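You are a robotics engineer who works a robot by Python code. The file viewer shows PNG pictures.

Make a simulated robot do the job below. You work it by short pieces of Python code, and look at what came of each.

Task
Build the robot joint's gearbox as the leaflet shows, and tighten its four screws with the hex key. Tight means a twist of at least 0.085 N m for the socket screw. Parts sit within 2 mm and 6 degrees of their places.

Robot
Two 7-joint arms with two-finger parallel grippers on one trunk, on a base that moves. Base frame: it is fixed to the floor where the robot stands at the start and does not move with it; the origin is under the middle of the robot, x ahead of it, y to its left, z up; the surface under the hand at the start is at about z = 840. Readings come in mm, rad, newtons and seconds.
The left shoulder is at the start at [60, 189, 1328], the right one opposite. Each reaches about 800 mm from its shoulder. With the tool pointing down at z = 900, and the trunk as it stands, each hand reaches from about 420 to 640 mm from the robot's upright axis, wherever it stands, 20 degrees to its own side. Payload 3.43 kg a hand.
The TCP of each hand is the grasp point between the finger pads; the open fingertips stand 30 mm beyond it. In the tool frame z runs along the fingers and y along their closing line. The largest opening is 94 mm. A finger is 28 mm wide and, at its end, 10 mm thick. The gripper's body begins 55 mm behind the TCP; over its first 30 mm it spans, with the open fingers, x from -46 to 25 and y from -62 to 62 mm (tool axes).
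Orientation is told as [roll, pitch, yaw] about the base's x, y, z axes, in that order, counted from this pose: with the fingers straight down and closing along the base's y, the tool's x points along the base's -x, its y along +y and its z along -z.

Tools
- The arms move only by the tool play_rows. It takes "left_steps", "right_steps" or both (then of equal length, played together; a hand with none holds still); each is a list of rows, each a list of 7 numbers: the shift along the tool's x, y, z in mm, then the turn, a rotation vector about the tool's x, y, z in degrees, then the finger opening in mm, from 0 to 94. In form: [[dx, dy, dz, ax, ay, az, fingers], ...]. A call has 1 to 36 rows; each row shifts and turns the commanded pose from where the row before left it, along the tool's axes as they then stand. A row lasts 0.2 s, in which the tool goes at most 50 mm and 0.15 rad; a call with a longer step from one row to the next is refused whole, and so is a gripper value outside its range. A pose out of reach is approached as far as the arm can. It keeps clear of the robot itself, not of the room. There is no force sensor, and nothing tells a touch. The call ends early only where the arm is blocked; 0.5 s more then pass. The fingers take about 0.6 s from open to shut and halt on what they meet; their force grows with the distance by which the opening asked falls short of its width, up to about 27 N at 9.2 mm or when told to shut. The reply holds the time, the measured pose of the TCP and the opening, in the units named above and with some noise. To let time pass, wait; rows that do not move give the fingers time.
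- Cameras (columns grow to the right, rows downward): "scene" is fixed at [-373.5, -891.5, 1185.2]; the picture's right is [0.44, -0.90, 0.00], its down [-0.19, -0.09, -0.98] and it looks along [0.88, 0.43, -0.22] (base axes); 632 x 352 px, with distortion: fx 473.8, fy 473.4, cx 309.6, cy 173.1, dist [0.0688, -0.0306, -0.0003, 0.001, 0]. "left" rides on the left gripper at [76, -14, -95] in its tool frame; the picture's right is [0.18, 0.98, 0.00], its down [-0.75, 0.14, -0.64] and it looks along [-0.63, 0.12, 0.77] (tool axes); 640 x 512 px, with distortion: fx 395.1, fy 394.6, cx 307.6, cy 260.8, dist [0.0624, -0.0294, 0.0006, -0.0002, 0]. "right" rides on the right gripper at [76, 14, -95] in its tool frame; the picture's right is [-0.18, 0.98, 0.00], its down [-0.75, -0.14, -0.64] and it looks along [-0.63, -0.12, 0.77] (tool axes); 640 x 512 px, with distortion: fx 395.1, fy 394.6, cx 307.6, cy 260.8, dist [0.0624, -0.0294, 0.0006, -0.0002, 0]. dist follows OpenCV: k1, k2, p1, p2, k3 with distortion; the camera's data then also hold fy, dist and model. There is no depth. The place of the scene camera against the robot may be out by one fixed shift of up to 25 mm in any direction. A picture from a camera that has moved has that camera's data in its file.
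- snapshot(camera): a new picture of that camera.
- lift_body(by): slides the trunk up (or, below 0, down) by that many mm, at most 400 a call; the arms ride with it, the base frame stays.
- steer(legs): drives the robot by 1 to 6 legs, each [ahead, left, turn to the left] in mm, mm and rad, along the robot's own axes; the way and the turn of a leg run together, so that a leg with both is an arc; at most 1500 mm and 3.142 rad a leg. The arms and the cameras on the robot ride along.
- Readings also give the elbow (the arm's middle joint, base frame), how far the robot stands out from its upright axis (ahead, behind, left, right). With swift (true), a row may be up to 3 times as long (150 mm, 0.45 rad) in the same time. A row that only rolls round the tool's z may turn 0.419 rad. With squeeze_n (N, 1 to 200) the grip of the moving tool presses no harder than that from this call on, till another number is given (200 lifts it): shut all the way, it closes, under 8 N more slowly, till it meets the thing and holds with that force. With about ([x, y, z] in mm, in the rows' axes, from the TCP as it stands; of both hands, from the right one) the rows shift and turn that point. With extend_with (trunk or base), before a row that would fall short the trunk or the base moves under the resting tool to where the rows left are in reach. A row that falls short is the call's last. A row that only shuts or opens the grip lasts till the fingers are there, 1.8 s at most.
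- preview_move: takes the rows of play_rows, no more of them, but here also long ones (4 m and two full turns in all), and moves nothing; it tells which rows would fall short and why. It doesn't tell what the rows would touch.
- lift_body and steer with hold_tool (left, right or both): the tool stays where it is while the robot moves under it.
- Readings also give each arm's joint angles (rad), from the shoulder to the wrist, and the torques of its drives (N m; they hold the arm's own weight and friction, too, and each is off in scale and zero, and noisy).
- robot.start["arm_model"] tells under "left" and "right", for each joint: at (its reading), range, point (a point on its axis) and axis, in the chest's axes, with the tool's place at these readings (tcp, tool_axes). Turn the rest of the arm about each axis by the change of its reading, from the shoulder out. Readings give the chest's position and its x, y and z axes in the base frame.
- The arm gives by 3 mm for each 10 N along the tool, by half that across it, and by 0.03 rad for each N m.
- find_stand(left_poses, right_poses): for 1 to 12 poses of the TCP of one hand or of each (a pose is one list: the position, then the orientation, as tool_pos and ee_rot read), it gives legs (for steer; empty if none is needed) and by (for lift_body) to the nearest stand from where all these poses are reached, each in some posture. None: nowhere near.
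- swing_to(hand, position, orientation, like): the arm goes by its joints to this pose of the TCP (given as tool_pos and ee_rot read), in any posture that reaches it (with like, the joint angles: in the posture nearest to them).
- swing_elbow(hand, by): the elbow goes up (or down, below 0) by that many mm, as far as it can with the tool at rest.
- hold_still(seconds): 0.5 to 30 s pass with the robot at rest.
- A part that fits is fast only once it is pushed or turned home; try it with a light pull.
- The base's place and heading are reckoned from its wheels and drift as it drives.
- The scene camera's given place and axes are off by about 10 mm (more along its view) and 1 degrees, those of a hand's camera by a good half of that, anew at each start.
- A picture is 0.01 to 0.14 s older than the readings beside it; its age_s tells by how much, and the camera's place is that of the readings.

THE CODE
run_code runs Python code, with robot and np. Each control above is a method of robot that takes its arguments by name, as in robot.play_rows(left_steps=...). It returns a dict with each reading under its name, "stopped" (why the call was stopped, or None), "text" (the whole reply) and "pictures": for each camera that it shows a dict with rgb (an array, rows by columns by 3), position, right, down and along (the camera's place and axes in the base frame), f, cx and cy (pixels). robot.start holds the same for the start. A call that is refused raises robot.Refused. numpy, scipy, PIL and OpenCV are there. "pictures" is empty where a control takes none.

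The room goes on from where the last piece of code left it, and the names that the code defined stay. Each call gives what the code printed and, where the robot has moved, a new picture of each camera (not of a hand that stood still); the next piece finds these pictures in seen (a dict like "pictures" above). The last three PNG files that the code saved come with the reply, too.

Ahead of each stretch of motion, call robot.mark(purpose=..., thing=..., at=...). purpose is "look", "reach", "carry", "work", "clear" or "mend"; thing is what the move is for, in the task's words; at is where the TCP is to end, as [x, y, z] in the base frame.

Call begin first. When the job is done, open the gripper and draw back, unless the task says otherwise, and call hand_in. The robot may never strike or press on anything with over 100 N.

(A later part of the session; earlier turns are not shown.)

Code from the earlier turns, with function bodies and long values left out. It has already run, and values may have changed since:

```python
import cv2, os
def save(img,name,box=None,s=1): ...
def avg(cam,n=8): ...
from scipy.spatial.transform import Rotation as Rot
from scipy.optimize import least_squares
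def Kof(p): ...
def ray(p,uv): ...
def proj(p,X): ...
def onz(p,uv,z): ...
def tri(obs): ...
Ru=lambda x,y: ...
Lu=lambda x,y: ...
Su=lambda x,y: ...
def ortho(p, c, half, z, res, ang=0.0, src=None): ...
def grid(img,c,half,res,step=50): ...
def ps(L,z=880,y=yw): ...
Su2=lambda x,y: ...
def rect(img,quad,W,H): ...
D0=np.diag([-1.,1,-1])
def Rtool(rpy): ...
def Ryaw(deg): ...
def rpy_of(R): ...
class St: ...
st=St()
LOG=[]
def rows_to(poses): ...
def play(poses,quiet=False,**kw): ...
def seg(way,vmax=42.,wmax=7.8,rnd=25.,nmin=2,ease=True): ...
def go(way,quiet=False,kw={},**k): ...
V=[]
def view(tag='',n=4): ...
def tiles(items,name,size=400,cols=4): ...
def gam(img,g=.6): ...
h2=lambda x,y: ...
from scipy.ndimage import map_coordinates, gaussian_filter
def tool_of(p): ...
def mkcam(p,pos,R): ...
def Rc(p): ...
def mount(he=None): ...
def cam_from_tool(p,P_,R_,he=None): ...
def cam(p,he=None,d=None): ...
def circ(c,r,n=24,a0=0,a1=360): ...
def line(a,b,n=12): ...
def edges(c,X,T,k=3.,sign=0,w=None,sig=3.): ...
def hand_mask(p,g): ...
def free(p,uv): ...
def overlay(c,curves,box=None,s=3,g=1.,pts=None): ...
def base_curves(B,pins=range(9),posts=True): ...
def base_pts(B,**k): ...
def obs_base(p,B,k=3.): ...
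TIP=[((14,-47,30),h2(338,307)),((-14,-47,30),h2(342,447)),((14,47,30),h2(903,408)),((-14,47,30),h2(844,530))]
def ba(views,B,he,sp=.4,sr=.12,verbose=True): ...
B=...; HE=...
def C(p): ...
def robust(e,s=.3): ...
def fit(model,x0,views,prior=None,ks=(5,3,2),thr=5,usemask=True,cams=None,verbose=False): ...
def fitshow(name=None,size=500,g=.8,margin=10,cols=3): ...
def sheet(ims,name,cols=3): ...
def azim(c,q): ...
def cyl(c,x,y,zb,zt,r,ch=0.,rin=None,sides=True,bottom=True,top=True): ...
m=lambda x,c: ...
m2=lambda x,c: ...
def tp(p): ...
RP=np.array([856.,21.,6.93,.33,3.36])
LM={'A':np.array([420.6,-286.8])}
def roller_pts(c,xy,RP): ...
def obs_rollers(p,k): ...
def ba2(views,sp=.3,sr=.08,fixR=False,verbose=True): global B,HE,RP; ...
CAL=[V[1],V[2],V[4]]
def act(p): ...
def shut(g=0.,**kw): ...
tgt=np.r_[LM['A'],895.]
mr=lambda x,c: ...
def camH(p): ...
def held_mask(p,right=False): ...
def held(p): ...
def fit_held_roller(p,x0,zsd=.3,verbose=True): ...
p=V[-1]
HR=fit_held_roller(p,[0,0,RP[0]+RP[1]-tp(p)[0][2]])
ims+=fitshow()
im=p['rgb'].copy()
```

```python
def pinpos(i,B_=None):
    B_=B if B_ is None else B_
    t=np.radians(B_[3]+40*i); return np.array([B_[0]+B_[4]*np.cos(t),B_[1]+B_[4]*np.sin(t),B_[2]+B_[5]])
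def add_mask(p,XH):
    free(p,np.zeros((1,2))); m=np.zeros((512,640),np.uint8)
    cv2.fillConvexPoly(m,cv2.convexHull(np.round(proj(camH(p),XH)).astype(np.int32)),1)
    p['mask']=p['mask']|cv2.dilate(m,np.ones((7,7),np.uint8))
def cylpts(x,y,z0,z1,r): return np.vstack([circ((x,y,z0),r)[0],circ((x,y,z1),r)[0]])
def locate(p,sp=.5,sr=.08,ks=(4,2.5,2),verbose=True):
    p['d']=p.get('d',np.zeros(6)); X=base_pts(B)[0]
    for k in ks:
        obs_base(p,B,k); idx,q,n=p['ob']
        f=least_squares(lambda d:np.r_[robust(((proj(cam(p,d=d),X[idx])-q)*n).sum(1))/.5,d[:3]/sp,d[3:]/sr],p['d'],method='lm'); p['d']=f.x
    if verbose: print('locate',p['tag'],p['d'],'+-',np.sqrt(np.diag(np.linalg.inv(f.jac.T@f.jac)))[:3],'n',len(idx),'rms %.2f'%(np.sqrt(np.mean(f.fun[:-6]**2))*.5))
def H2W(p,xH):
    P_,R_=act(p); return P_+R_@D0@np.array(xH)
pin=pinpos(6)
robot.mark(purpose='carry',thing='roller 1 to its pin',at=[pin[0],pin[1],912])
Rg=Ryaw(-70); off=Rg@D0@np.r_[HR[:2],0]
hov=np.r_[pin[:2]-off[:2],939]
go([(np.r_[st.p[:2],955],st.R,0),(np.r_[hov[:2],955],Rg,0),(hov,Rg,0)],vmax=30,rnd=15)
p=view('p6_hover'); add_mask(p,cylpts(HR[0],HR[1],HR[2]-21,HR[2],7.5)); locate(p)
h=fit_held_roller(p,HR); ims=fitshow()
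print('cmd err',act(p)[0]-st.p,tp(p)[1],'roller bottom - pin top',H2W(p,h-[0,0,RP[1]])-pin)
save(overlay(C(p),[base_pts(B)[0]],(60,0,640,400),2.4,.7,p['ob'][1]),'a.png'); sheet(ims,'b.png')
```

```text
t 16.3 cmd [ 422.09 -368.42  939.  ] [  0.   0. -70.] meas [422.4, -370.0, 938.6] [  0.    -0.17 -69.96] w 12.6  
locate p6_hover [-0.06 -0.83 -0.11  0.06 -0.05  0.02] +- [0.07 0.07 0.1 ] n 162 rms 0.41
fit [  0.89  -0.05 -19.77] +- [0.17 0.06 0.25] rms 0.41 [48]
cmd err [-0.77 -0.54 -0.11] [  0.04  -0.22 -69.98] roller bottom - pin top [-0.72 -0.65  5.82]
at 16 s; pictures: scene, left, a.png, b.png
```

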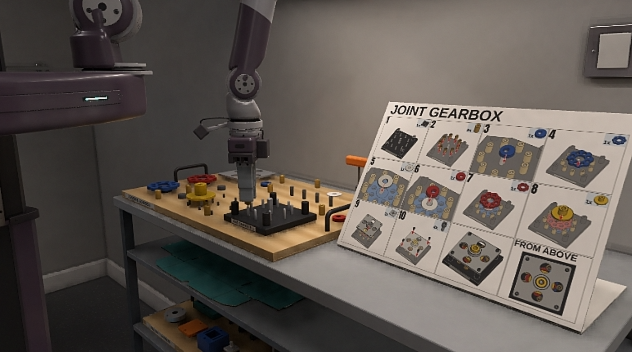

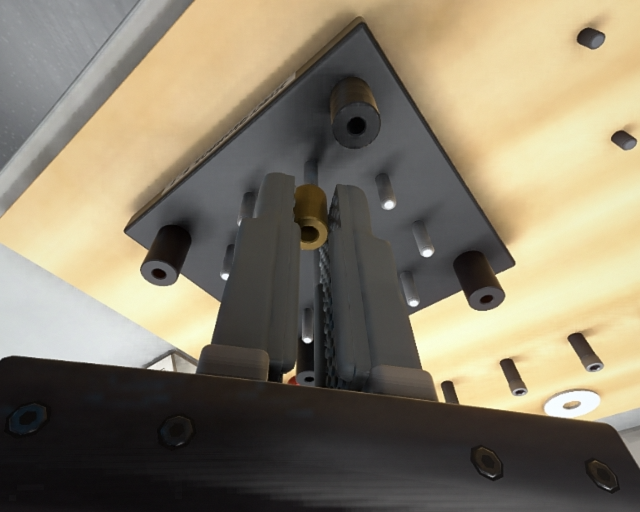

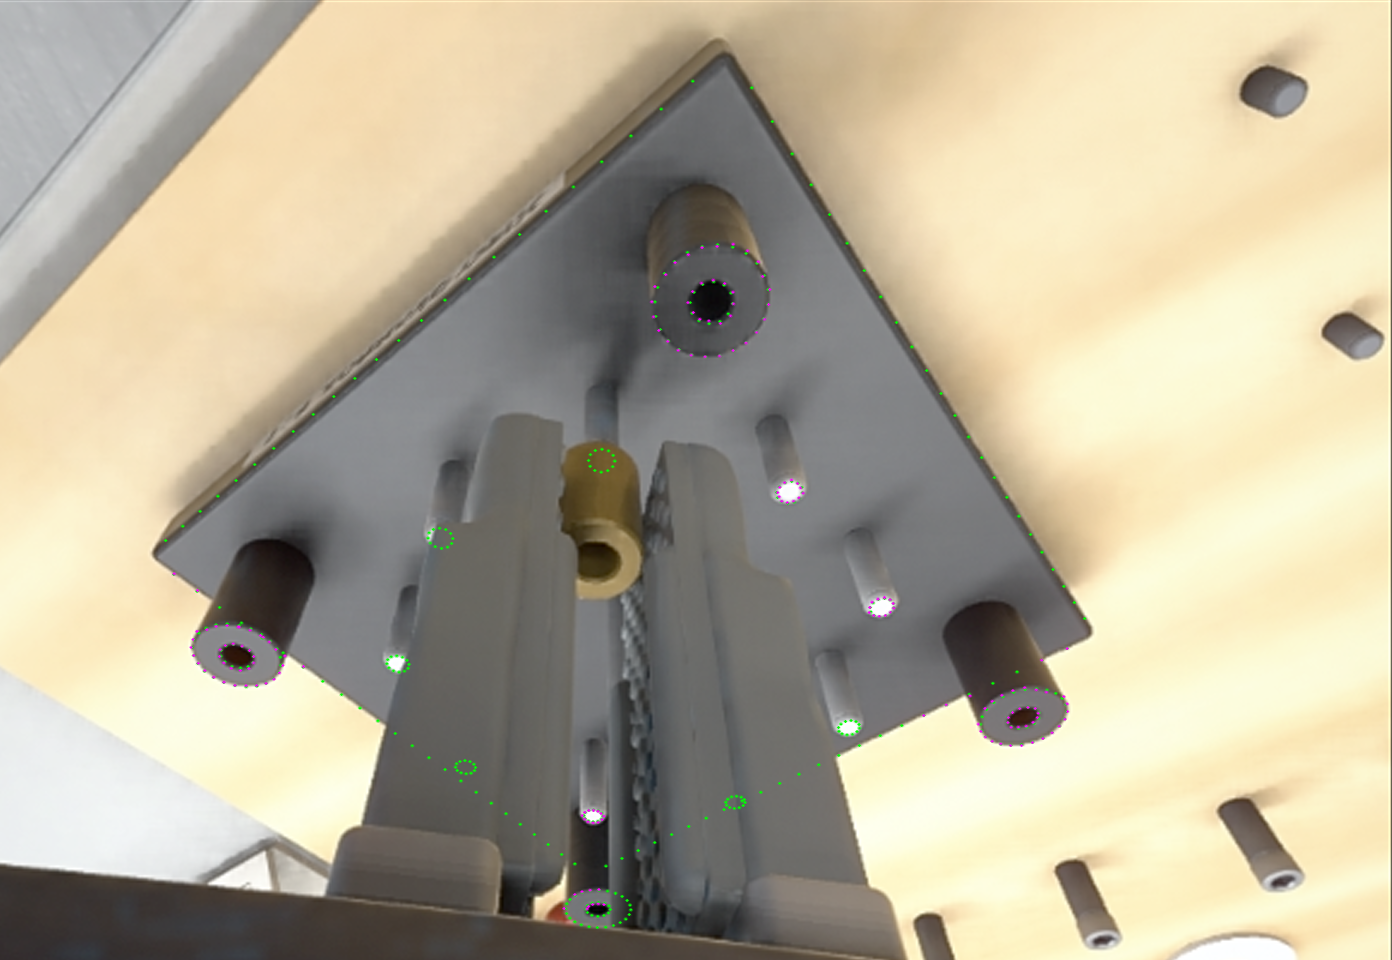

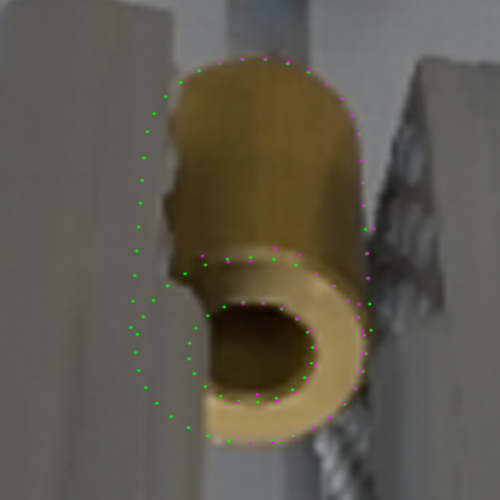

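```python
V[5]['rollers']=['A','B'];V[6]['rollers']=['B']
add_mask(V[6],cylpts(HR[0],HR[1],HR[2]-21,HR[2],7.5))
CAL=[V[1],V[2],V[4],V[5],V[6],V[7]]
RP[3]=0.
for it,k in enumerate((3,2)):
    for p in CAL: obs_base(p,B,k); obs_rollers(p,k)
    ba2(CAL,verbose=it==1)
zH=RP[0]+RP[1]-act(V[6])[0][2]; print('zH',zH, 'from pick', (act(V[6])[1]@D0).T@(np.r_[LM['A'],RP[0]+RP[1]]-act(V[6])[0]))
p=V[7]; h=fit_held_roller(p,[.8,0,zH]); fit_held_roller(p,h,5)
print('cmd err',act(p)[0]-st.p,tp(p)[1],'roller bottom - pin top',H2W(p,h-[0,0,RP[1]])-pinpos(6))
for q in CAL: print(q['tag'],'reading-true',np.array(q['r']['left_tool_pos'])-act(q)[0],np.degrees(q['r']['left_ee_rot'])-np.degrees(rpy_of(act(q)[1])))
```

```text
B [ 452.21 -403.76  870.83 -109.46   45.7    21.44   51.67   26.79   69.21    7.72    2.09    2.89] +- [0.3  0.31 0.59 0.14 0.09] 
HE [-0.44 -0.89  9.26  0.2  -0.51 -0.77] +- [0.41 0.38 0.6  0.05 0.06 0.14] 
RP [856.6   21.11   6.82   0.26   3.56] cost 289.7091152313911 1297 {'A': array([ 420.42, -287.21]), 'B': array([ 431.01, -257.24])}
   in1 [ 0.    0.51  0.26  0.06 -0.05 -0.01] 238
   in2 [ 0.13 -0.24 -0.31 -0.08  0.09 -0.04] 248
   rA_hover2 [-0.31  0.16  0.48 -0.09 -0.    0.09] 41
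   rA_down [ 0.42  0.65 -0.48  0.05 -0.02 -0.03] 4
   rA_grip [-0.16 -0.57 -0.03  0.   -0.01 -0.  ] 0
   p6_hover [-0.07 -0.5   0.09  0.03 -0.02  0.01] 162
zH -19.835114859260784 from pick [  0.1   -0.38 -19.84]
fit [  0.94  -0.03 -19.78] +- [0.17 0.06 0.26] rms 0.42 [47]
fit [  0.83  -0.07 -19.62] +- [0.32 0.1  0.48] rms 0.42 [47]
cmd err [-0.78 -0.21  0.1 ] [  0.04  -0.22 -69.98] roller bottom - pin top [-0.82 -0.61  5.94]
in1 reading-true [ 1.27 -1.4   1.31] [-0.11  0.03  0.13]
in2 reading-true [ 1.07 -1.45  0.56] [0.1  0.14 0.14]
rA_hover2 reading-true [ 0.89 -0.11 -0.05] [-0.01  0.12 -0.19]
rA_down reading-true [ 1.44 -0.41 -1.24] [-0.05  0.01 -0.04]
rA_grip reading-true [ 0.93 -0.31 -0.05] [-0.06  0.01 -0.12]
p6_hover reading-true [ 1.1  -1.36 -0.5 ] [-0.07  0.03  0.01]
at 16 s; pictures: none, as the robot has not moved
```

```python
e=H2W(p,h-[0,0,RP[1]])-pinpos(6)
q0=st.p-np.r_[e[:2],0]
play([(q0-[0,0,1.5],st.R,0),(q0-[0,0,3.5],st.R,0),(q0-[0,0,6],st.R,0),(q0-[0,0,9],st.R,0),(q0-[0,0,13],st.R,0)])
p=view('p6_in'); add_mask(p,cylpts(HR[0],HR[1],HR[2]-21,HR[2],7.5)); locate(p)
h2_=fit_held_roller(p,h); ims=fitshow()
print('cmd err',act(p)[0]-st.p,tp(p)[1],'roller bottom - pin top',H2W(p,h2_-[0,0,RP[1]])-pinpos(6), st.r['left_joint torques'], LOG[-2]['r']['left_joint torques'])
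```

```text
t 17.7 cmd [ 422.91 -367.81  926.  ] [  0.   0. -70.] meas [424.1, -367.2, 929.0] [  0.11  -0.29 -69.84] w 12.7  
locate p6_in [ 0.79  0.63 -0.06  0.07 -0.03  0.09] +- [0.06 0.06 0.1 ] n 127 rms 0.39
fit [  3.29   0.77 -19.65] +- [0.19 0.07 0.27] rms 0.42 [44]
cmd err [0.23 1.49 4.18] [  0.09  -0.46 -70.09] roller bottom - pin top [ 2.66 -0.35 -2.82] [0.43, -6.84, -3.28, -0.76, -0.26, 0.14, 0.18] [0.59, -10.4, -4.76, 0.01, 0.01, 0.04, 0.14]
at 18 s; pictures: scene, left
```

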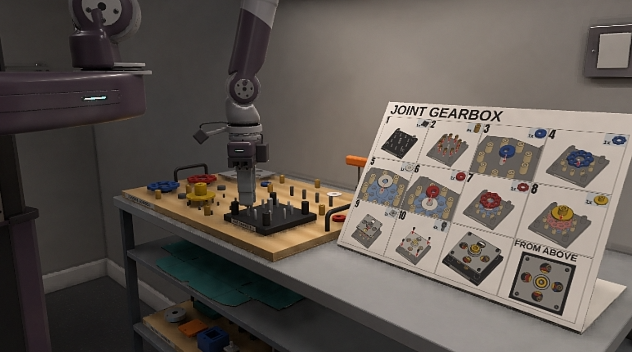

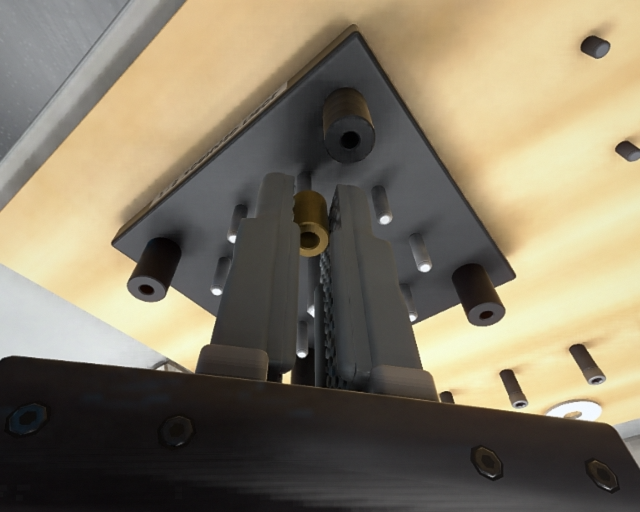

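```python
h3=fit_held_roller(p,[.9,0,-16.5],5); ims=fitshow()
print('roller bottom - pin top',H2W(p,h3-[0,0,RP[1]])-pinpos(6))
print(act(V[7])[0],act(p)[0])
pp=pinpos(6)
for q in (V[7],p):
    ims.append(overlay(C(q),[circ(pp,2,16)[0],circ(pp-[0,0,21.4],3,16)[0]],(260,150,360,270),500/120,.7)[:, :416].repeat(1,0))
ims=[cv2.resize(i,(500,500)) if i.shape[1]==500 else np.pad(i,((0,500-i.shape[0]),(0,500-i.shape[1]),(0,0))) for i in ims]
sheet(ims,'a.png')
print(st.r['text'])
```

```text
fit [  2.74   0.63 -18.79] +- [0.36 0.11 0.52] rms 0.42 [45]
roller bottom - pin top [ 2.34  0.12 -1.97]
[ 421.3  -368.64  939.1 ] [ 423.13 -366.32  930.18]
clock: 17.7
left_tool_pos: [424.1, -367.2, 929.0]
left_ee_rot: [0.002, -0.005, -1.219]
left_gripper_width: 12.7
left_joint angles: [0.717, 0.668, 0.632, 2.08, -0.003, -0.244, -0.347]
left_joint torques: [0.43, -6.84, -3.28, -0.76, -0.26, 0.14, 0.18]
left_elbow: [440.5, -387.7, 1405.7]
right_tool_pos: [-273.9, -421.5, 1082.0]
right_ee_rot: [0.003, 0.003, -1.587]
right_gripper_width: 94.1
right_joint angles: [0.607, 0.251, 0.422, 2.107, 0.0, 0.363, -0.609]
right_joint torques: [-0.2, -10.53, -5.75, -2.78, -0.17, 0.16, 0.18]
right_elbow: [-197.9, -318.8, 1528.6]
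left joints allow a turn about the tool's z of: [2.618, -3.316]
trunk travel left (down, up): [-840.0, 150.0]
robot x, y, heading: [86.0, -125.2, -1.592]
stands out: [355.0, 258.0, 429.0, 419.0]
chest position: [86.5, -126.2, 1272.3]
chest axes: [[-0.0175, -0.9998, -0.0004], [0.9998, -0.0175, 0.0003], [-0.0003, -0.0004, 1.0]]
at 18 s; pictures: a.png
```

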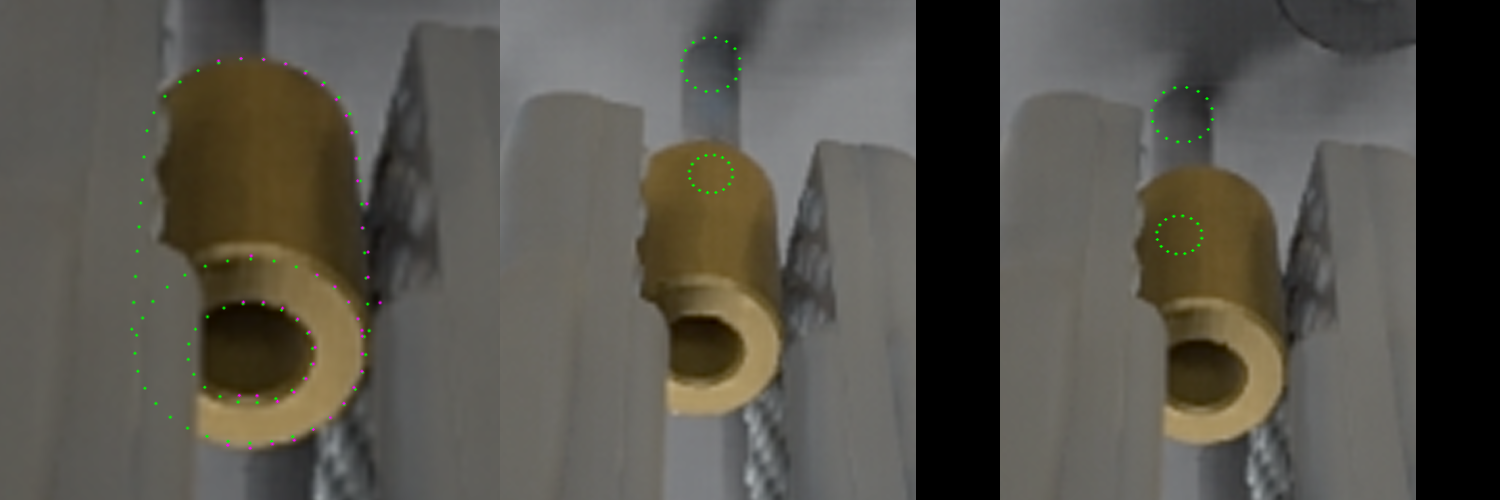

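```python
robot.mark(purpose='mend',thing='roller 1 onto its pin',at=[pin[0],pin[1],909])
play([(st.p+[0,0,4],st.R,0),(st.p+[0,0,7],st.R,0)])
p=view('p6_up'); add_mask(p,cylpts(HR[0],HR[1],HR[2]-21,HR[2]+3,7.5)); locate(p)
h3=fit_held_roller(p,[.9,0,-16.5],5); ims=fitshow()
h4=fit_held_roller(p,[.9,0,-16.8],.2)
print('cmd err',act(p)[0]-st.p,tp(p)[1],'roller bottom - pin top',H2W(p,h3-[0,0,RP[1]])-pinpos(6),H2W(p,h4-[0,0,RP[1]])-pinpos(6), st.r['left_joint torques'],st.r['chest position'])
def crop(c,curves,box,size=500,g=.7): return cv2.resize(overlay(c,curves,box,size/(box[2]-box[0]),g),(size,size))
ims=[crop(C(q),[circ(pp,2,16)[0],circ(pp-[0,0,21.4],3,16)[0]],(255,150,375,270)) for q in V[7:10]]
sheet(ims,'a.png')
```

```text
t 18.4 cmd [ 422.91 -367.81  933.  ] [  0.   0. -70.] meas [424.6, -368.1, 932.3] [  0.    -0.17 -69.96] w 12.6  
locate p6_up [-0.12  1.14 -0.37  0.07  0.02 -0.03] +- [0.06 0.07 0.1 ] n 131 rms 0.41
fit [  2.83   0.6  -18.52] +- [0.38 0.12 0.55] rms 0.41 [43]
fit [  1.75   0.29 -16.95] +- [0.14 0.06 0.19] rms 0.45 [44]
cmd err [ 0.86  0.77 -0.69] [  0.07  -0.35 -70.06] roller bottom - pin top [ 2.9  -0.62  0.43] [2.23 0.29 1.99] [0.51, -10.05, -4.84, -0.11, 0.01, 0.06, 0.14] [87.8, -127.3, 1271.6]
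at 18 s; pictures: scene, a.png
```

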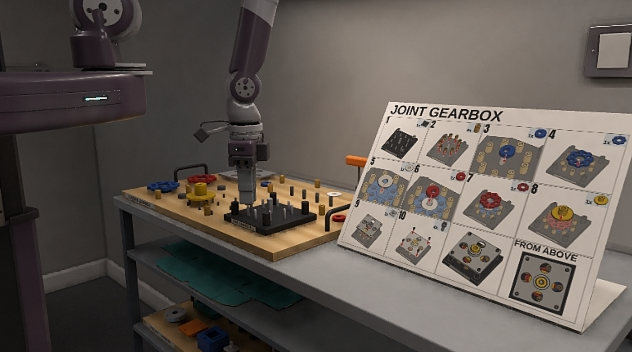

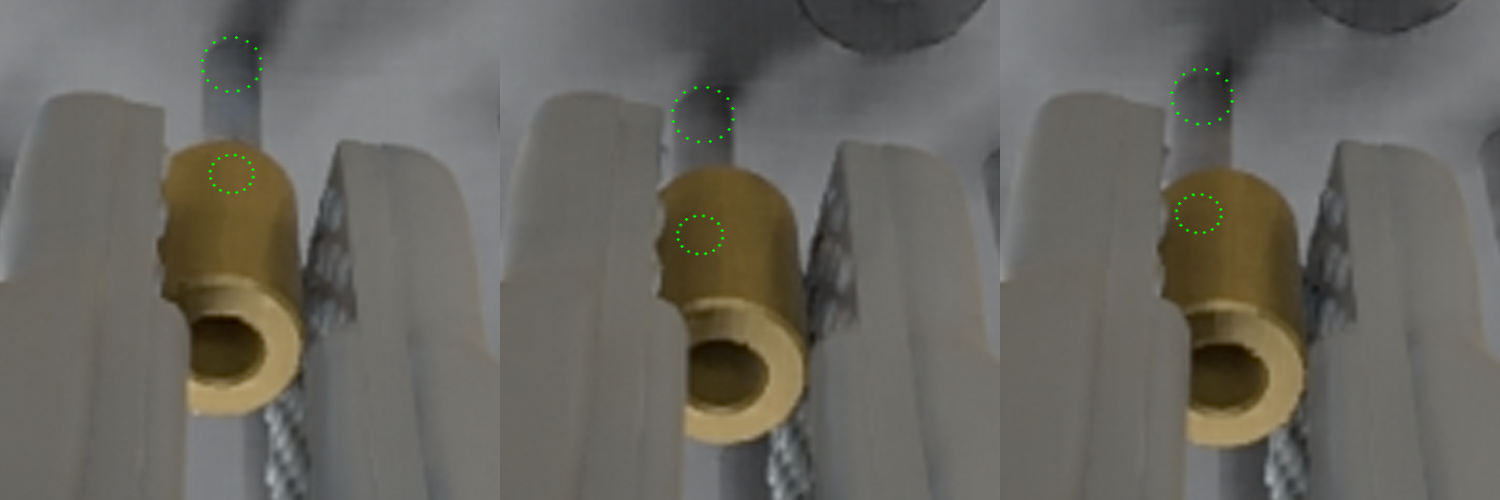

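```python
hb=np.array([1.45,.2,-16.5])
def check(tag,hb,i,show=True,n=3):
    p=view(tag,n); add_mask(p,cylpts(hb[0],hb[1],hb[2]-21,hb[2]+1,7.5)); locate(p,verbose=False)
    h=fit_held_roller(p,hb,.1,verbose=False); e=H2W(p,h-[0,0,RP[1]])-pinpos(i)
    print(tag,'d',p['d'][:3],'cmd err',act(p)[0]-st.p,np.degrees(rpy_of(act(p)[1])),'held',h,'bottom-pin',e,'tq',st.r['left_joint torques'][:4])
    return p,h,e
e=H2W(p,hb-[0,0,RP[1]])-pinpos(6); print(e)
play([(st.p-np.r_[e[:2],0]*.5,st.R,0),(st.p-np.r_[e[:2],0],st.R,0)])
p,h,e=check('p6_al',hb,6)
```

```text
[2.05 0.55 2.44]
t 19.2 cmd [ 420.86 -368.36  933.  ] [  0.   0. -70.] meas [423.4, -368.0, 931.4] [  0.11  -0.17 -69.96] w 12.6  
p6_al d [1.78 1.97 0.15] cmd err [ 0.67  0.7  -0.75] [  0.13  -0.23 -70.  ] held [  1.47   0.21 -16.55] bottom-pin [-0.14 -0.05  2.33] tq [0.45, -10.28, -4.77, 0.11]
at 19 s; pictures: scene
```

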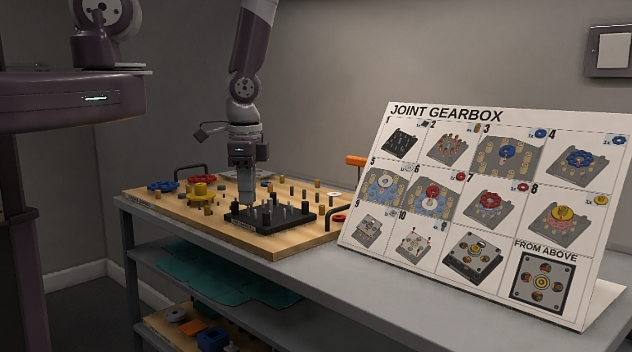

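```python
q0=st.p-np.r_[e[:2],0]
play([(q0-[0,0,2],st.R,0),(q0-[0,0,4],st.R,0),(q0-[0,0,6.5],st.R,0)])
p,h,e=check('p6_in2',hb,6)
sheet([crop(C(q),[circ(pp,2,16)[0],circ(pp-[0,0,21.4],3,16)[0]],(255,150,375,270)) for q in V[-2:]],'a.png')
```

```text
t 20.2 cmd [ 421.01 -368.31  926.5 ] [  0.   0. -70.] meas [422.8, -368.4, 925.7] [  0.17  -0.29 -70.07] w 12.6  
p6_in2 d [0.31 1.25 0.76] cmd err [ 0.41  0.64 -0.63] [  0.22  -0.29 -70.03] held [  1.46   0.22 -16.55] bottom-pin [-0.19 -0.05 -4.05] tq [0.16, -9.25, -3.8, 0.42]
at 20 s; pictures: scene, left, a.png
```

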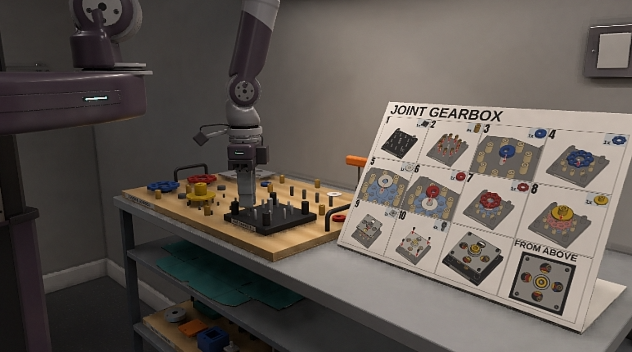

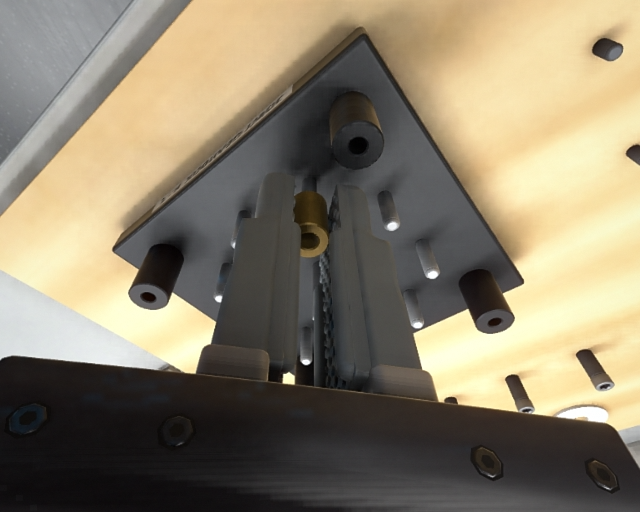

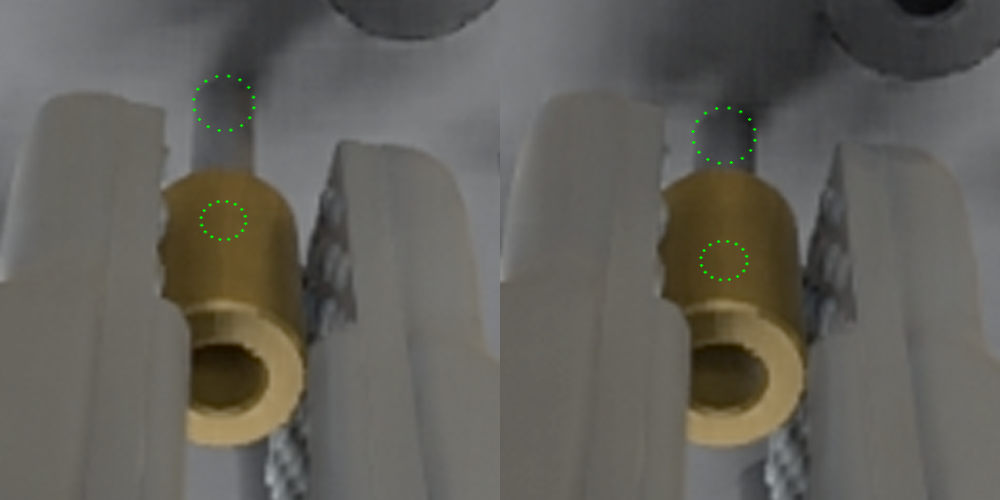

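```python
robot.mark(purpose='carry',thing='roller 1 down its pin',at=[pin[0],pin[1],908])
q0=st.p.copy()
play([(q0-[0,0,z],st.R,0) for z in (4,9,14,17,19)])
p,h,e=check('p6_seat',hb,6)
fit_held_roller(p,hb,5)
sheet([crop(C(q),[circ(pp,2,16)[0],circ(pp-[0,0,21.2],6.85,24)[0]],(255,150,375,270)) for q in V[-2:]],'a.png')
```

```text
t 21.4 cmd [ 421.01 -368.31  907.5 ] [  0.   0. -70.] meas [422.8, -368.4, 909.0] [  0.29  -0.4  -69.84] w 12.6  
p6_seat d [0.52 0.47 0.96] cmd err [0.86 0.34 1.67] [  0.17  -0.36 -70.01] held [  1.47   0.24 -16.53] bottom-pin [  0.26  -0.41 -20.74] tq [-0.28, -6.63, -1.94, 1.14]
fit [  2.25   0.47 -17.67] +- [0.36 0.12 0.53] rms 0.35 [41]
at 21 s; pictures: scene, left, a.png
```

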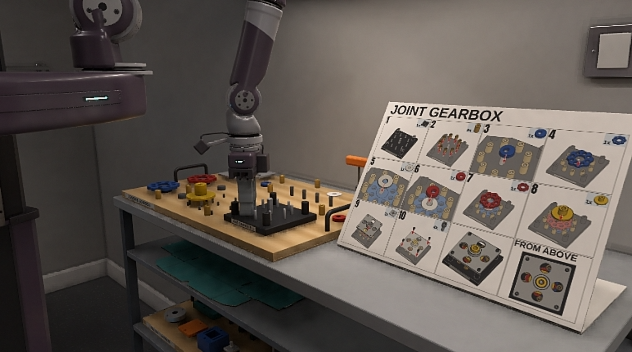

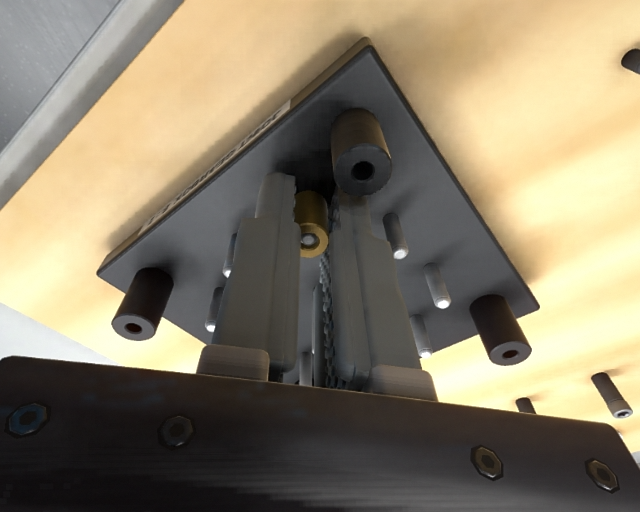

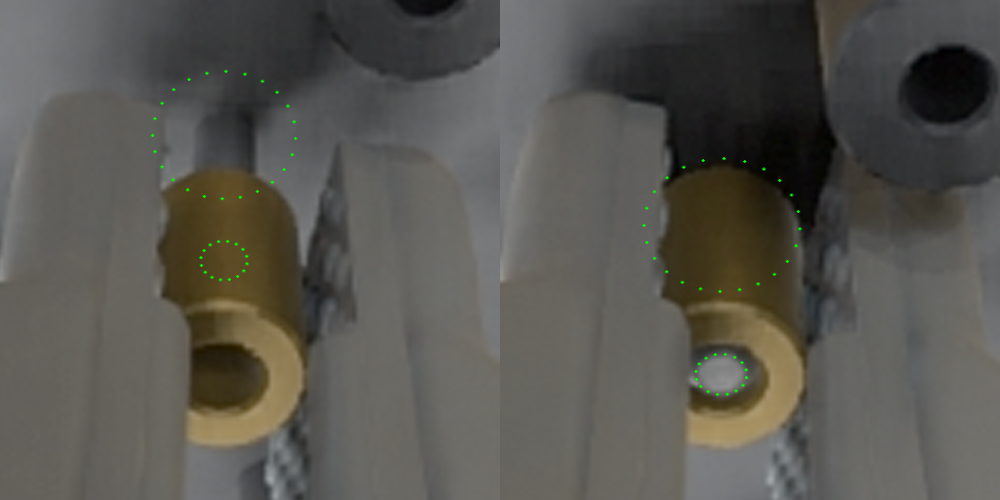

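```python
PLACED=[6]
def yawR(R): return np.degrees(rpy_of(R))[2]
def release(g,wait=1):
    return play([(st.p,st.R,g)],quiet=True)
def travel(to,yaw,g,zsafe=945,g_up=None,vmax=40,rnd=18,**k):
    R=Ryaw(yaw); to=np.array(to,float); g_up=st.g if g_up is None else g_up
    return go([(np.r_[st.p[:2],zsafe],st.R,g_up),(np.r_[to[:2],zsafe],R,g),(to,R,g)],vmax=vmax,rnd=rnd,**k)
def both(p):
    """hand pose from the mean of the two noisy readings"""
    P_,R_=tool_of(p); return .5*(np.array(p['r']['left_tool_pos'])-[1.0,-1.0,0]-P_)
def find_roller(p,guess,rad=28):
    c=C(p); zt=RP[0]+RP[1]; best=None
    f=p['f32']; 
    # coarse search: edge strength along the model outline
    gx=np.stack([cv2.Sobel(gaussian_filter(f[...,j],1.0),cv2.CV_64F,1,0) for j in range(3)],-1); gy=np.stack([cv2.Sobel(gaussian_filter(f[...,j],1.0),cv2.CV_64F,0,1) for j in range(3)],-1)
    X0,T=roller_pts(c,guess,RP); uv=proj(c,X0); t=proj(c,X0+.05*T)-uv; t/=np.linalg.norm(t,axis=1,keepdims=True)
    for dx in np.arange(-rad,rad+.1,.7):
        for dy in np.arange(-rad,rad+.1,.7):
            u=proj(c,X0+[dx,dy,0]); ok=free(p,u); i=np.clip(np.round(u).astype(int),0,[639,511])
            g=np.linalg.norm(-gx[i[:,1],i[:,0]]*t[:,1:2]+gy[i[:,1],i[:,0]]*t[:,:1],axis=1)
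            s=(np.minimum(g,120)*ok).sum()
            if best is None or s>best[0]: best=(s,dx,dy)
    return np.array(guess[:2])+best[1:]
def hover_roller(name,guess,yaw,rad=8,zsafe=945):
    robot.mark(purpose='reach',thing='roller '+name,at=[guess[0],guess[1],895])
    travel(np.r_[guess[:2],927],yaw,34,zsafe)
    p=view('hov_'+name); p['d']=np.r_[both(p),0,0,0]
    xy=find_roller(p,guess,rad)
    x=fit(mr,np.r_[xy,RP[0]+RP[1]],[p],prior=[5,5,.5],ks=(3,2),verbose=True)
    print('roller - hand',x-act(p)[0]); return p,x
robot.mark(purpose='clear',thing='roller 1',at=[st.p[0],st.p[1],945])
release(20)
p,x=hover_roller('2',LM['B'],-70)
fitshow('a.png')
```

```text
t 23.9 cmd [ 431.01 -257.24  927.  ] [  0.   0. -70.] meas [431.2, -257.3, 925.1] [ -0.17   0.   -70.02] w 33.8  
fit [ 430.48 -256.13  878.78] +- [0.1  0.15 0.32] rms 0.28 [81]
roller - hand [  0.8    1.38 -46.79]
at 24 s; pictures: scene, left, a.png
```

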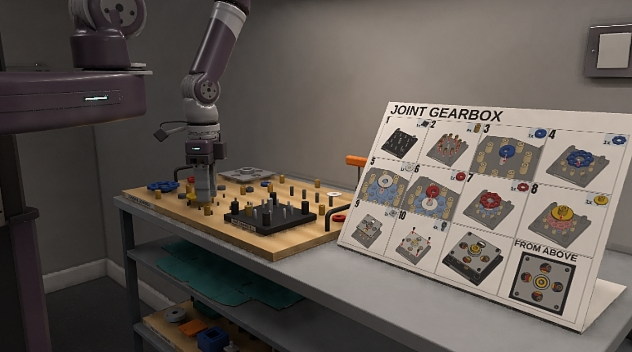

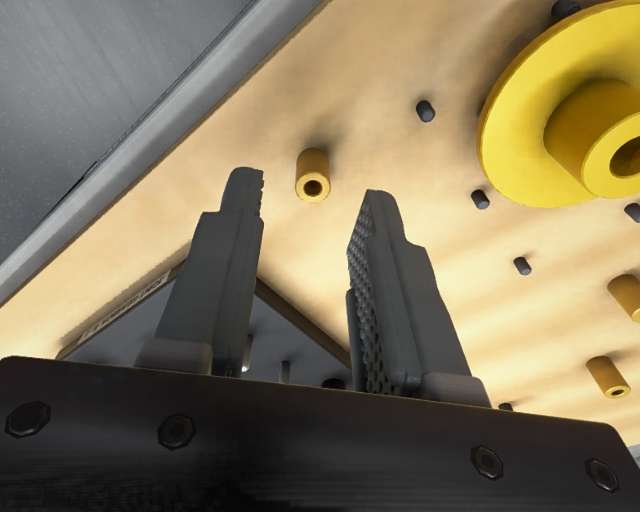

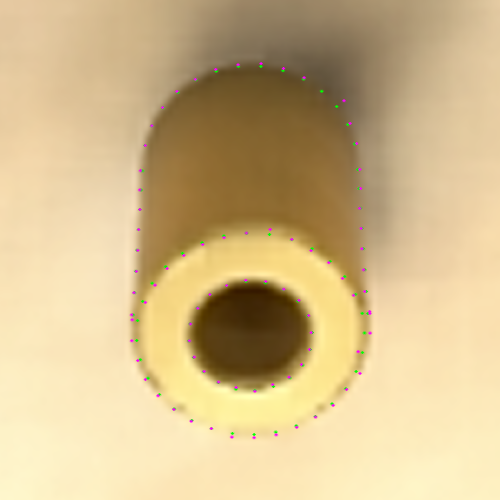

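```python
print('peg',tri([(C(V[1]),h2(1262,220)),(C(V[2]),h2(1252,132))]))
def grip_roller(p,x,z=898.5,op=24):
    global HR
    xy=fit(mr,np.r_[x[:2],RP[0]+RP[1]],[p],prior=[5,5,.01],ks=(3,2))[:2]
    go([(st.p+np.r_[xy,z]-act(p)[0],st.R,op)],vmax=15,quiet=True)
    p1=view('down',1); z1=tool_of(p1)[0][2]+both(p1)[2]
    shut(quiet=True)
    p2=view('grip'); z2=tool_of(p2)[0][2]+both(p2)[2]
    zH=RP[0]+RP[1]-(z1+z2)/2
    HR=fit_held_roller(p2,[0,0,zH],.15); print('z',z1,z2,'width',st.r['left_gripper_width'],'HR',HR)
    assert 11.5<st.r['left_gripper_width']<14
    return HR
def pin_hover(i,yaw,name,zsafe=955):
    global HR
    pin=pinpos(i); R=Ryaw(yaw); off=R@D0@np.r_[HR[:2],0]
    zh=pin[2]+RP[1]-HR[2]+7
    robot.mark(purpose='carry',thing='roller %s to its pin'%name,at=[pin[0],pin[1],zh-28])
    travel(np.r_[pin[:2]-off[:2],zh],yaw,0,zsafe,vmax=35)
    p,HR,e=check('hov%d'%i,HR,i); return p,e
def keep_fn():
    pl=list(PLACED)
    def keep(X,kind):
        ok=np.ones(len(X),bool)
        for i in pl: ok&=np.linalg.norm(X-pinpos(i),axis=1)>4
        return ok
    return keep
def check(tag,hb,i,show=True,n=3):
    p=view(tag,n); add_mask(p,cylpts(hb[0],hb[1],hb[2]-21,hb[2]+1,7.5)); p['d']=np.r_[both(p),0,0,0]; locate(p,sp=.8,ks=(5,3,2),verbose=False)
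    h=fit_held_roller(p,hb,.02,verbose=False); e=H2W(p,h-[0,0,RP[1]])-pinpos(i)
    print(tag,'d',p['d'][:3],'n',len(p['ob'][0]),'cmd err',act(p)[0]-st.p,np.degrees(rpy_of(act(p)[1]))[:2],'held',h,'bottom-pin',e,'tq',st.r['left_joint torques'][1])
    return p,h,e
grip_roller(p,x); ims=fitshow()
p,e=pin_hover(1,-64.5,'2')
save(overlay(C(p),[base_pts(B)[0]],(60,0,640,400),2.2,.7,p['ob'][1]),'a.png')
```

```text
peg (array([ 435.87, -265.43,  868.32]), [array([-0. ,  0.3]), array([-0.1, -0.5])])
fit [  0.18   0.01 -20.9 ] +- [0.11 0.05 0.15] rms 0.46 [44]
z 898.7979517071325 898.5168115316077 width 12.2 HR [  0.18   0.01 -20.9 ]
t 28.1 cmd [ 468.16 -446.4   941.28] [  0.    0.  -64.5] meas [468.0, -445.0, 940.0] [  0.11  -0.06 -64.23] w 12.2  
hov1 d [1.19 1.94 1.3 ] n 153 cmd err [ 0.5   2.8  -0.02] [ 0.16 -0.19] held [  0.31  -0.07 -20.9 ] bottom-pin [0.66 2.58 6.98] tq -11.54
at 28 s; pictures: scene, left, a.png
```

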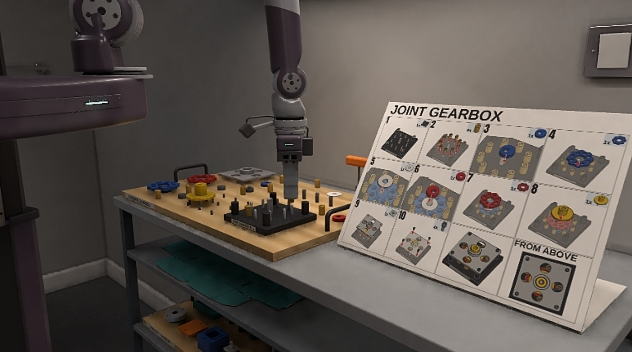

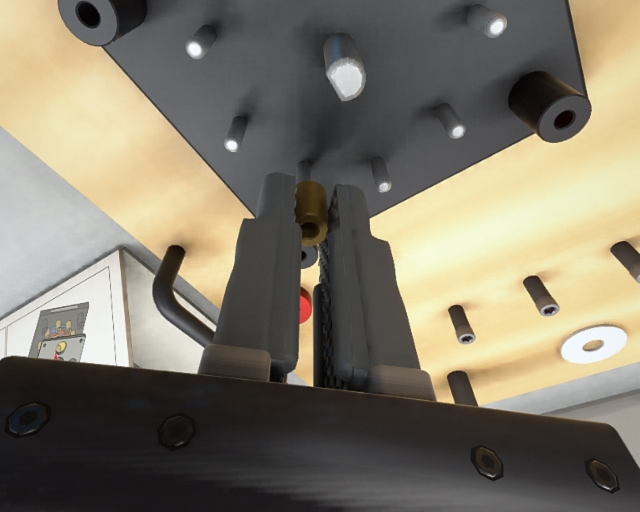

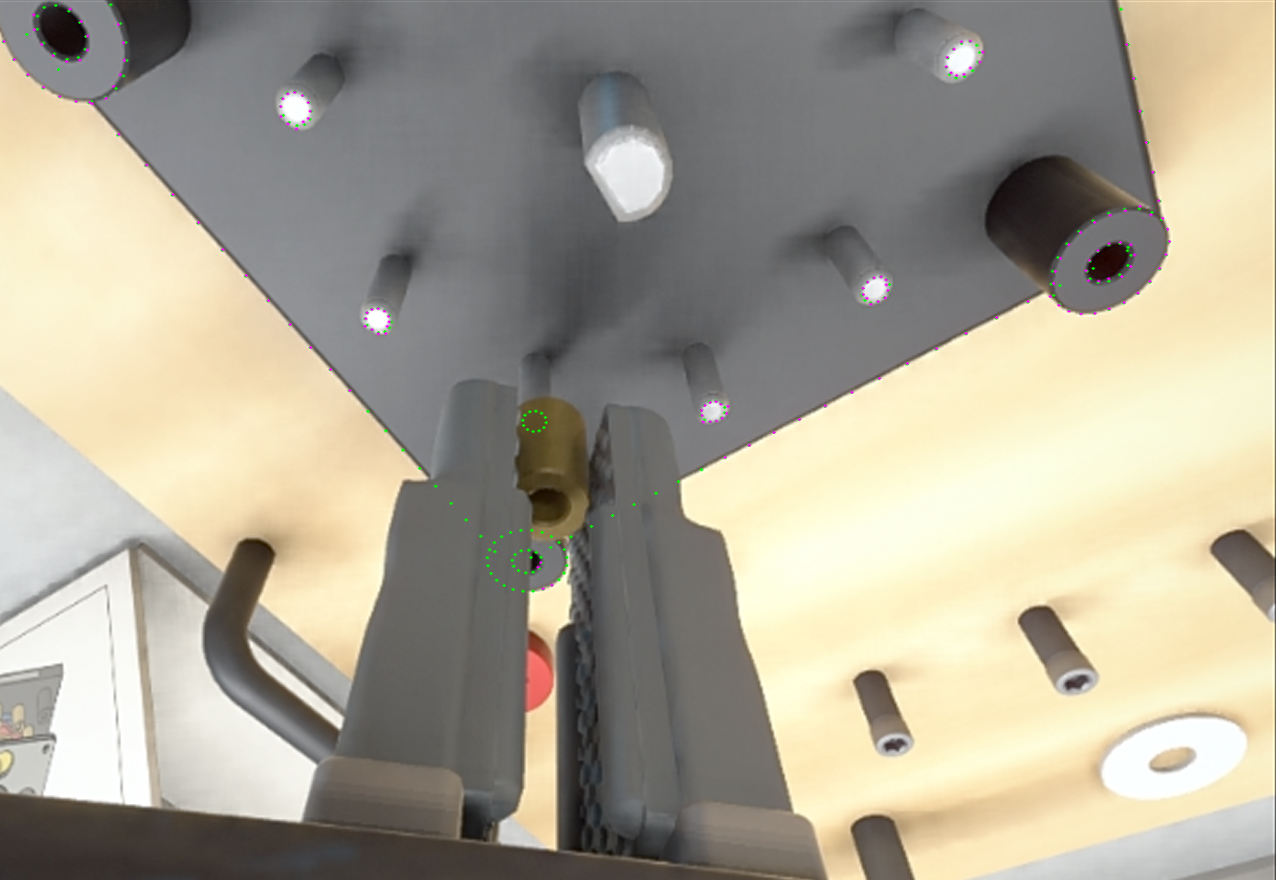

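```python
VV={p['tag']:p for p in V}
CAL=[V[1],V[2],V[4],V[5],V[6],V[7],VV['p6_in2'],VV['p6_seat'],VV['hov1']]
for it,k in enumerate((2.5,2)):
    for q in CAL: obs_base(q,B,k); obs_rollers(q,k)
    ba2(CAL,sp=.7,sr=.08,verbose=it==1)
save(overlay(C(p),[base_pts(B)[0]],(60,0,640,200),2.8,.7,p['ob'][1]),'a.png')
```

```text
B [ 451.54 -404.2   870.88 -109.82   45.76   21.52   51.72   26.86   69.22    7.72    2.07    2.94] +- [0.42 0.47 0.73 0.18 0.14] 
HE [ 0.08 -0.42  8.51  0.21 -0.44 -0.39] +- [0.43 0.4  0.63 0.04 0.05 0.18] 
RP [856.2   21.27   6.86   0.29   3.6 ] cost 431.66885991871624 1712 {'A': array([ 420.6 , -287.17]), 'B': array([ 431.45, -257.08])}
   in1 [-0.46  0.51  0.03 -0.02 -0.04 -0.01] 237
   in2 [-0.1  -0.72 -0.71 -0.1   0.06 -0.  ] 248
   rA_hover2 [-0.26  0.16  0.59 -0.08 -0.01  0.04] 40
   rA_down [ 0.63  0.56 -0.95  0.02 -0.01 -0.03] 5
   rA_grip [ 0.07 -0.71 -0.58  0.01 -0.01 -0.  ] 0
   p6_hover [-0.41 -1.15 -0.25  0.02 -0.02  0.03] 161
   p6_in2 [-0.05  0.64  0.41  0.1  -0.11  0.06] 134
   p6_seat [ 0.13 -0.12  0.61  0.04  0.06 -0.01] 112
   hov1 [ 0.56  0.97  0.91 -0.01 -0.   -0.08] 155
at 28 s; pictures: a.png
```

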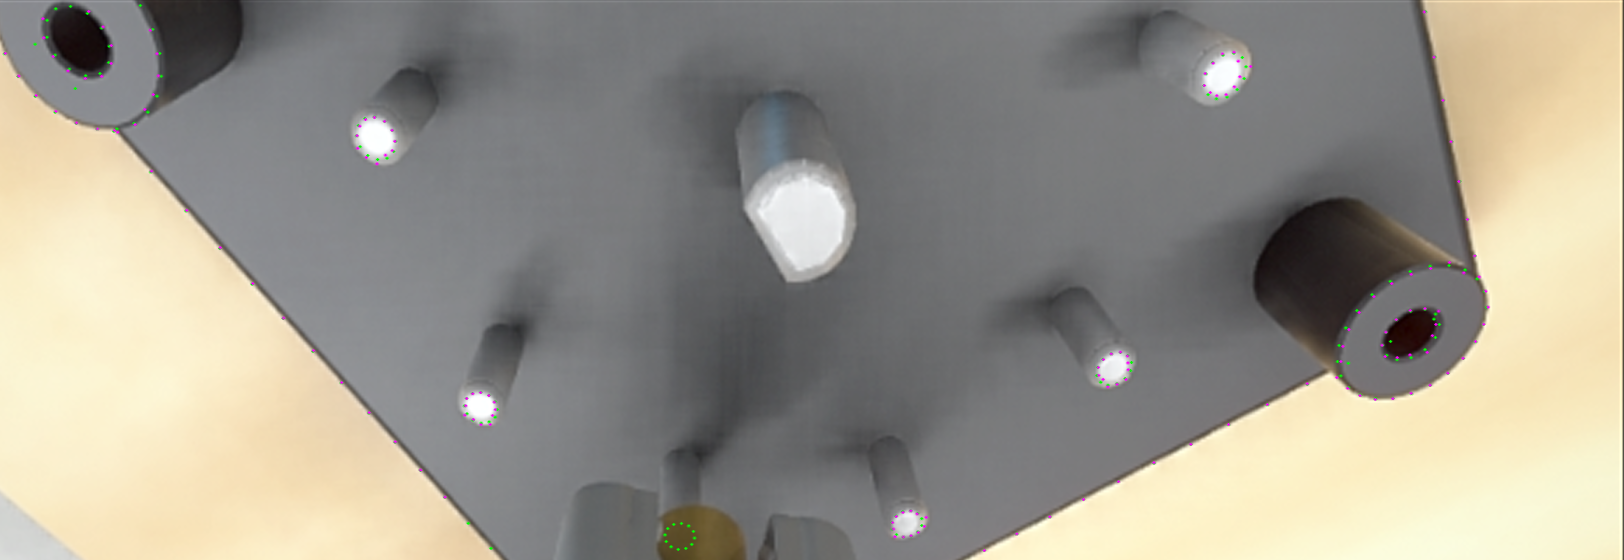

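```python
def step_to(e,dz,n=3,g=0):
    q=st.p-np.r_[e[:2],0]; p0=st.p.copy()
    ps=[]
    for j in range(1,n+1):
        f=min(1,j/max(1,n-1)); ps.append((np.r_[p0[:2]+(q[:2]-p0[:2])*f,p0[2]-dz*j/n],st.R,g))
    play(ps,quiet=True)
def insert_roller(i,p,e):
    global HR
    step_to(e,e[2]-2.3)
    p,h,e=check('near%d'%i,HR,i)
    if np.hypot(*e[:2])>.9:
        step_to(e,0.3,2); p,h,e=check('near%d'%i,HR,i)
    z0=(act(p)[0]-st.p)[2]; h0=h
    step_to(e,e[2]+3.5)
    p,h,e=check('in%d'%i,HR,i)
    if (act(p)[0]-st.p)[2]-z0>1.2 or np.linalg.norm(h-h0)>.7:
        print('CONTACT'); return False,p,e
    dz=e[2]+B[5]+.8; q0=st.p.copy()
    play([(q0-[0,0,dz*f],st.R,0) for f in (.22,.5,.75,.9,1)],quiet=True)
    p,h,e=check('seat%d'%i,HR,i)
    return e[2]<-B[5]+1.6,p,e
HR=fit_held_roller(VV['grip'],[0,0,RP[0]+RP[1]-898.65],.05)
e=H2W(p,HR-[0,0,RP[1]])-pinpos(1); print(e)
ok,p,e=insert_roller(1,p,e); print(ok)
def pinshow(i,vs): sheet([crop(C(q),[circ(pinpos(i),2,16)[0],circ(pinpos(i)-[0,0,B[5]],6.85,24)[0]],(255,150,375,270),400) for q in vs],'a.png',4)
pinshow(1,V[-3:])
```

```text
fit [  0.35   0.16 -21.18] +- [0.06 0.04 0.05] rms 0.44 [44]
[1.14 2.24 6.01]
near1 d [-0.13  0.44  1.09] n 159 cmd err [-1.07  1.8  -1.6 ] [ 0.15 -0.18] held [  0.35   0.05 -21.18] bottom-pin [-1.01 -0.06  1.12] tq -12.11
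near1 d [-0.41  1.88 -0.22] n 158 cmd err [-1.16  1.54 -1.19] [ 0.13 -0.18] held [  0.38   0.07 -21.18] bottom-pin [-0.07 -0.28  1.23] tq -11.74
in1 d [-0.06  0.19  0.48] n 160 cmd err [-0.94  1.01  0.41] [ 0.14 -0.12] held [  0.32   0.04 -21.18] bottom-pin [ 0.15 -0.45 -1.9 ] tq -11.81
CONTACT
False
at 30 s; pictures: scene, left, a.png
```

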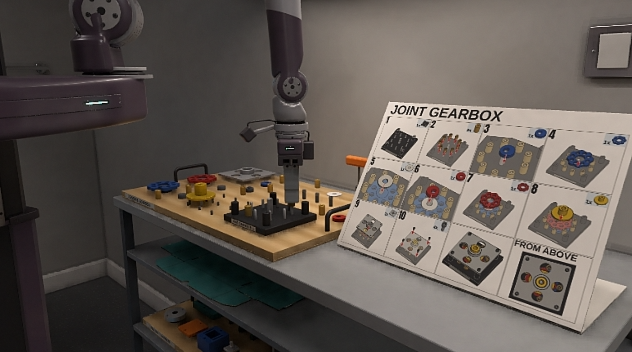

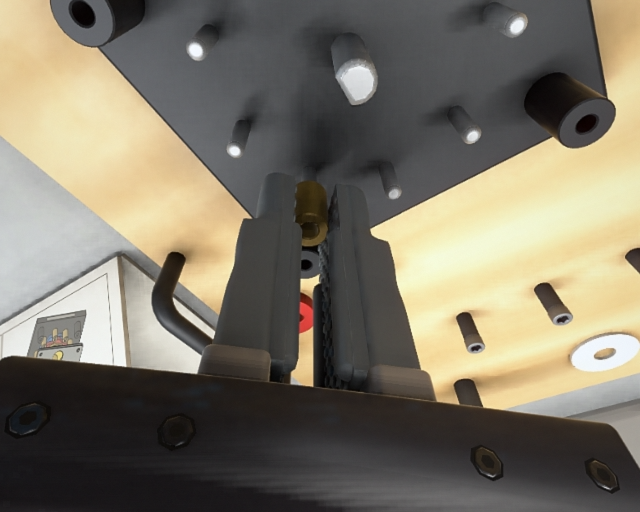

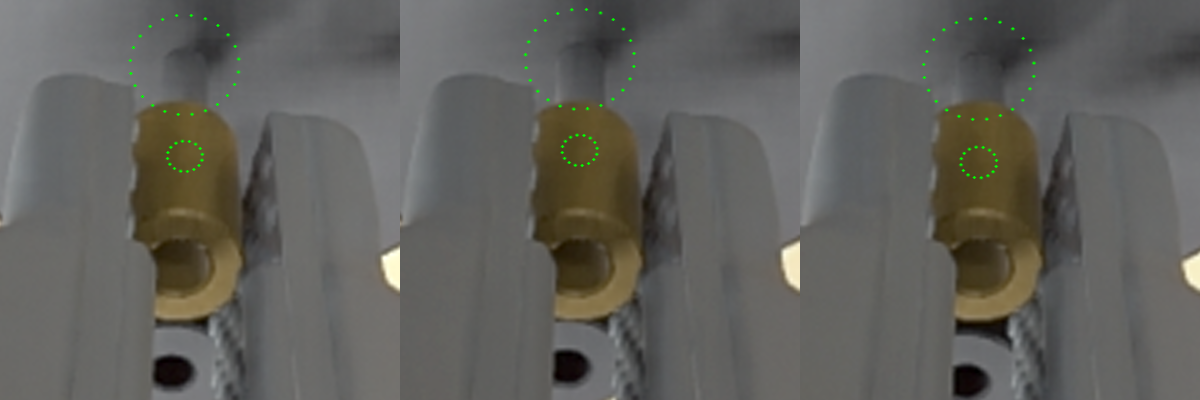

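```python
def finish_roller(i,e):
    dz=e[2]+B[5]+.6; q0=st.p.copy()
    play([(q0-[0,0,dz*f],st.R,0) for f in (.22,.5,.75,.9,1)],quiet=True)
    p,h,e=check('seat%d'%i,HR,i)
    return e[2]<-B[5]+1.6,p,e
step_to(e*.5,4,2); p,h,e=check('in1',HR,1)
if e[2]<-4 and np.linalg.norm(h-HR)<.6:
    ok,p,e=finish_roller(1,e); print(ok)
pinshow(1,V[-2:])
```

```text
in1 d [0.49 1.87 0.88] n 163 cmd err [-0.49  1.37 -0.27] [ 0.14 -0.23] held [  0.37   0.02 -21.18] bottom-pin [ 0.56  0.01 -6.58] tq -11.49
seat1 d [ 0.48  0.86 -0.  ] n 140 cmd err [-0.85  0.92  1.73] [ 0.08 -0.11] held [  0.21   0.17 -21.18] bottom-pin [  0.19  -0.17 -20.12] tq -11.21
True
at 32 s; pictures: scene, left, a.png
```

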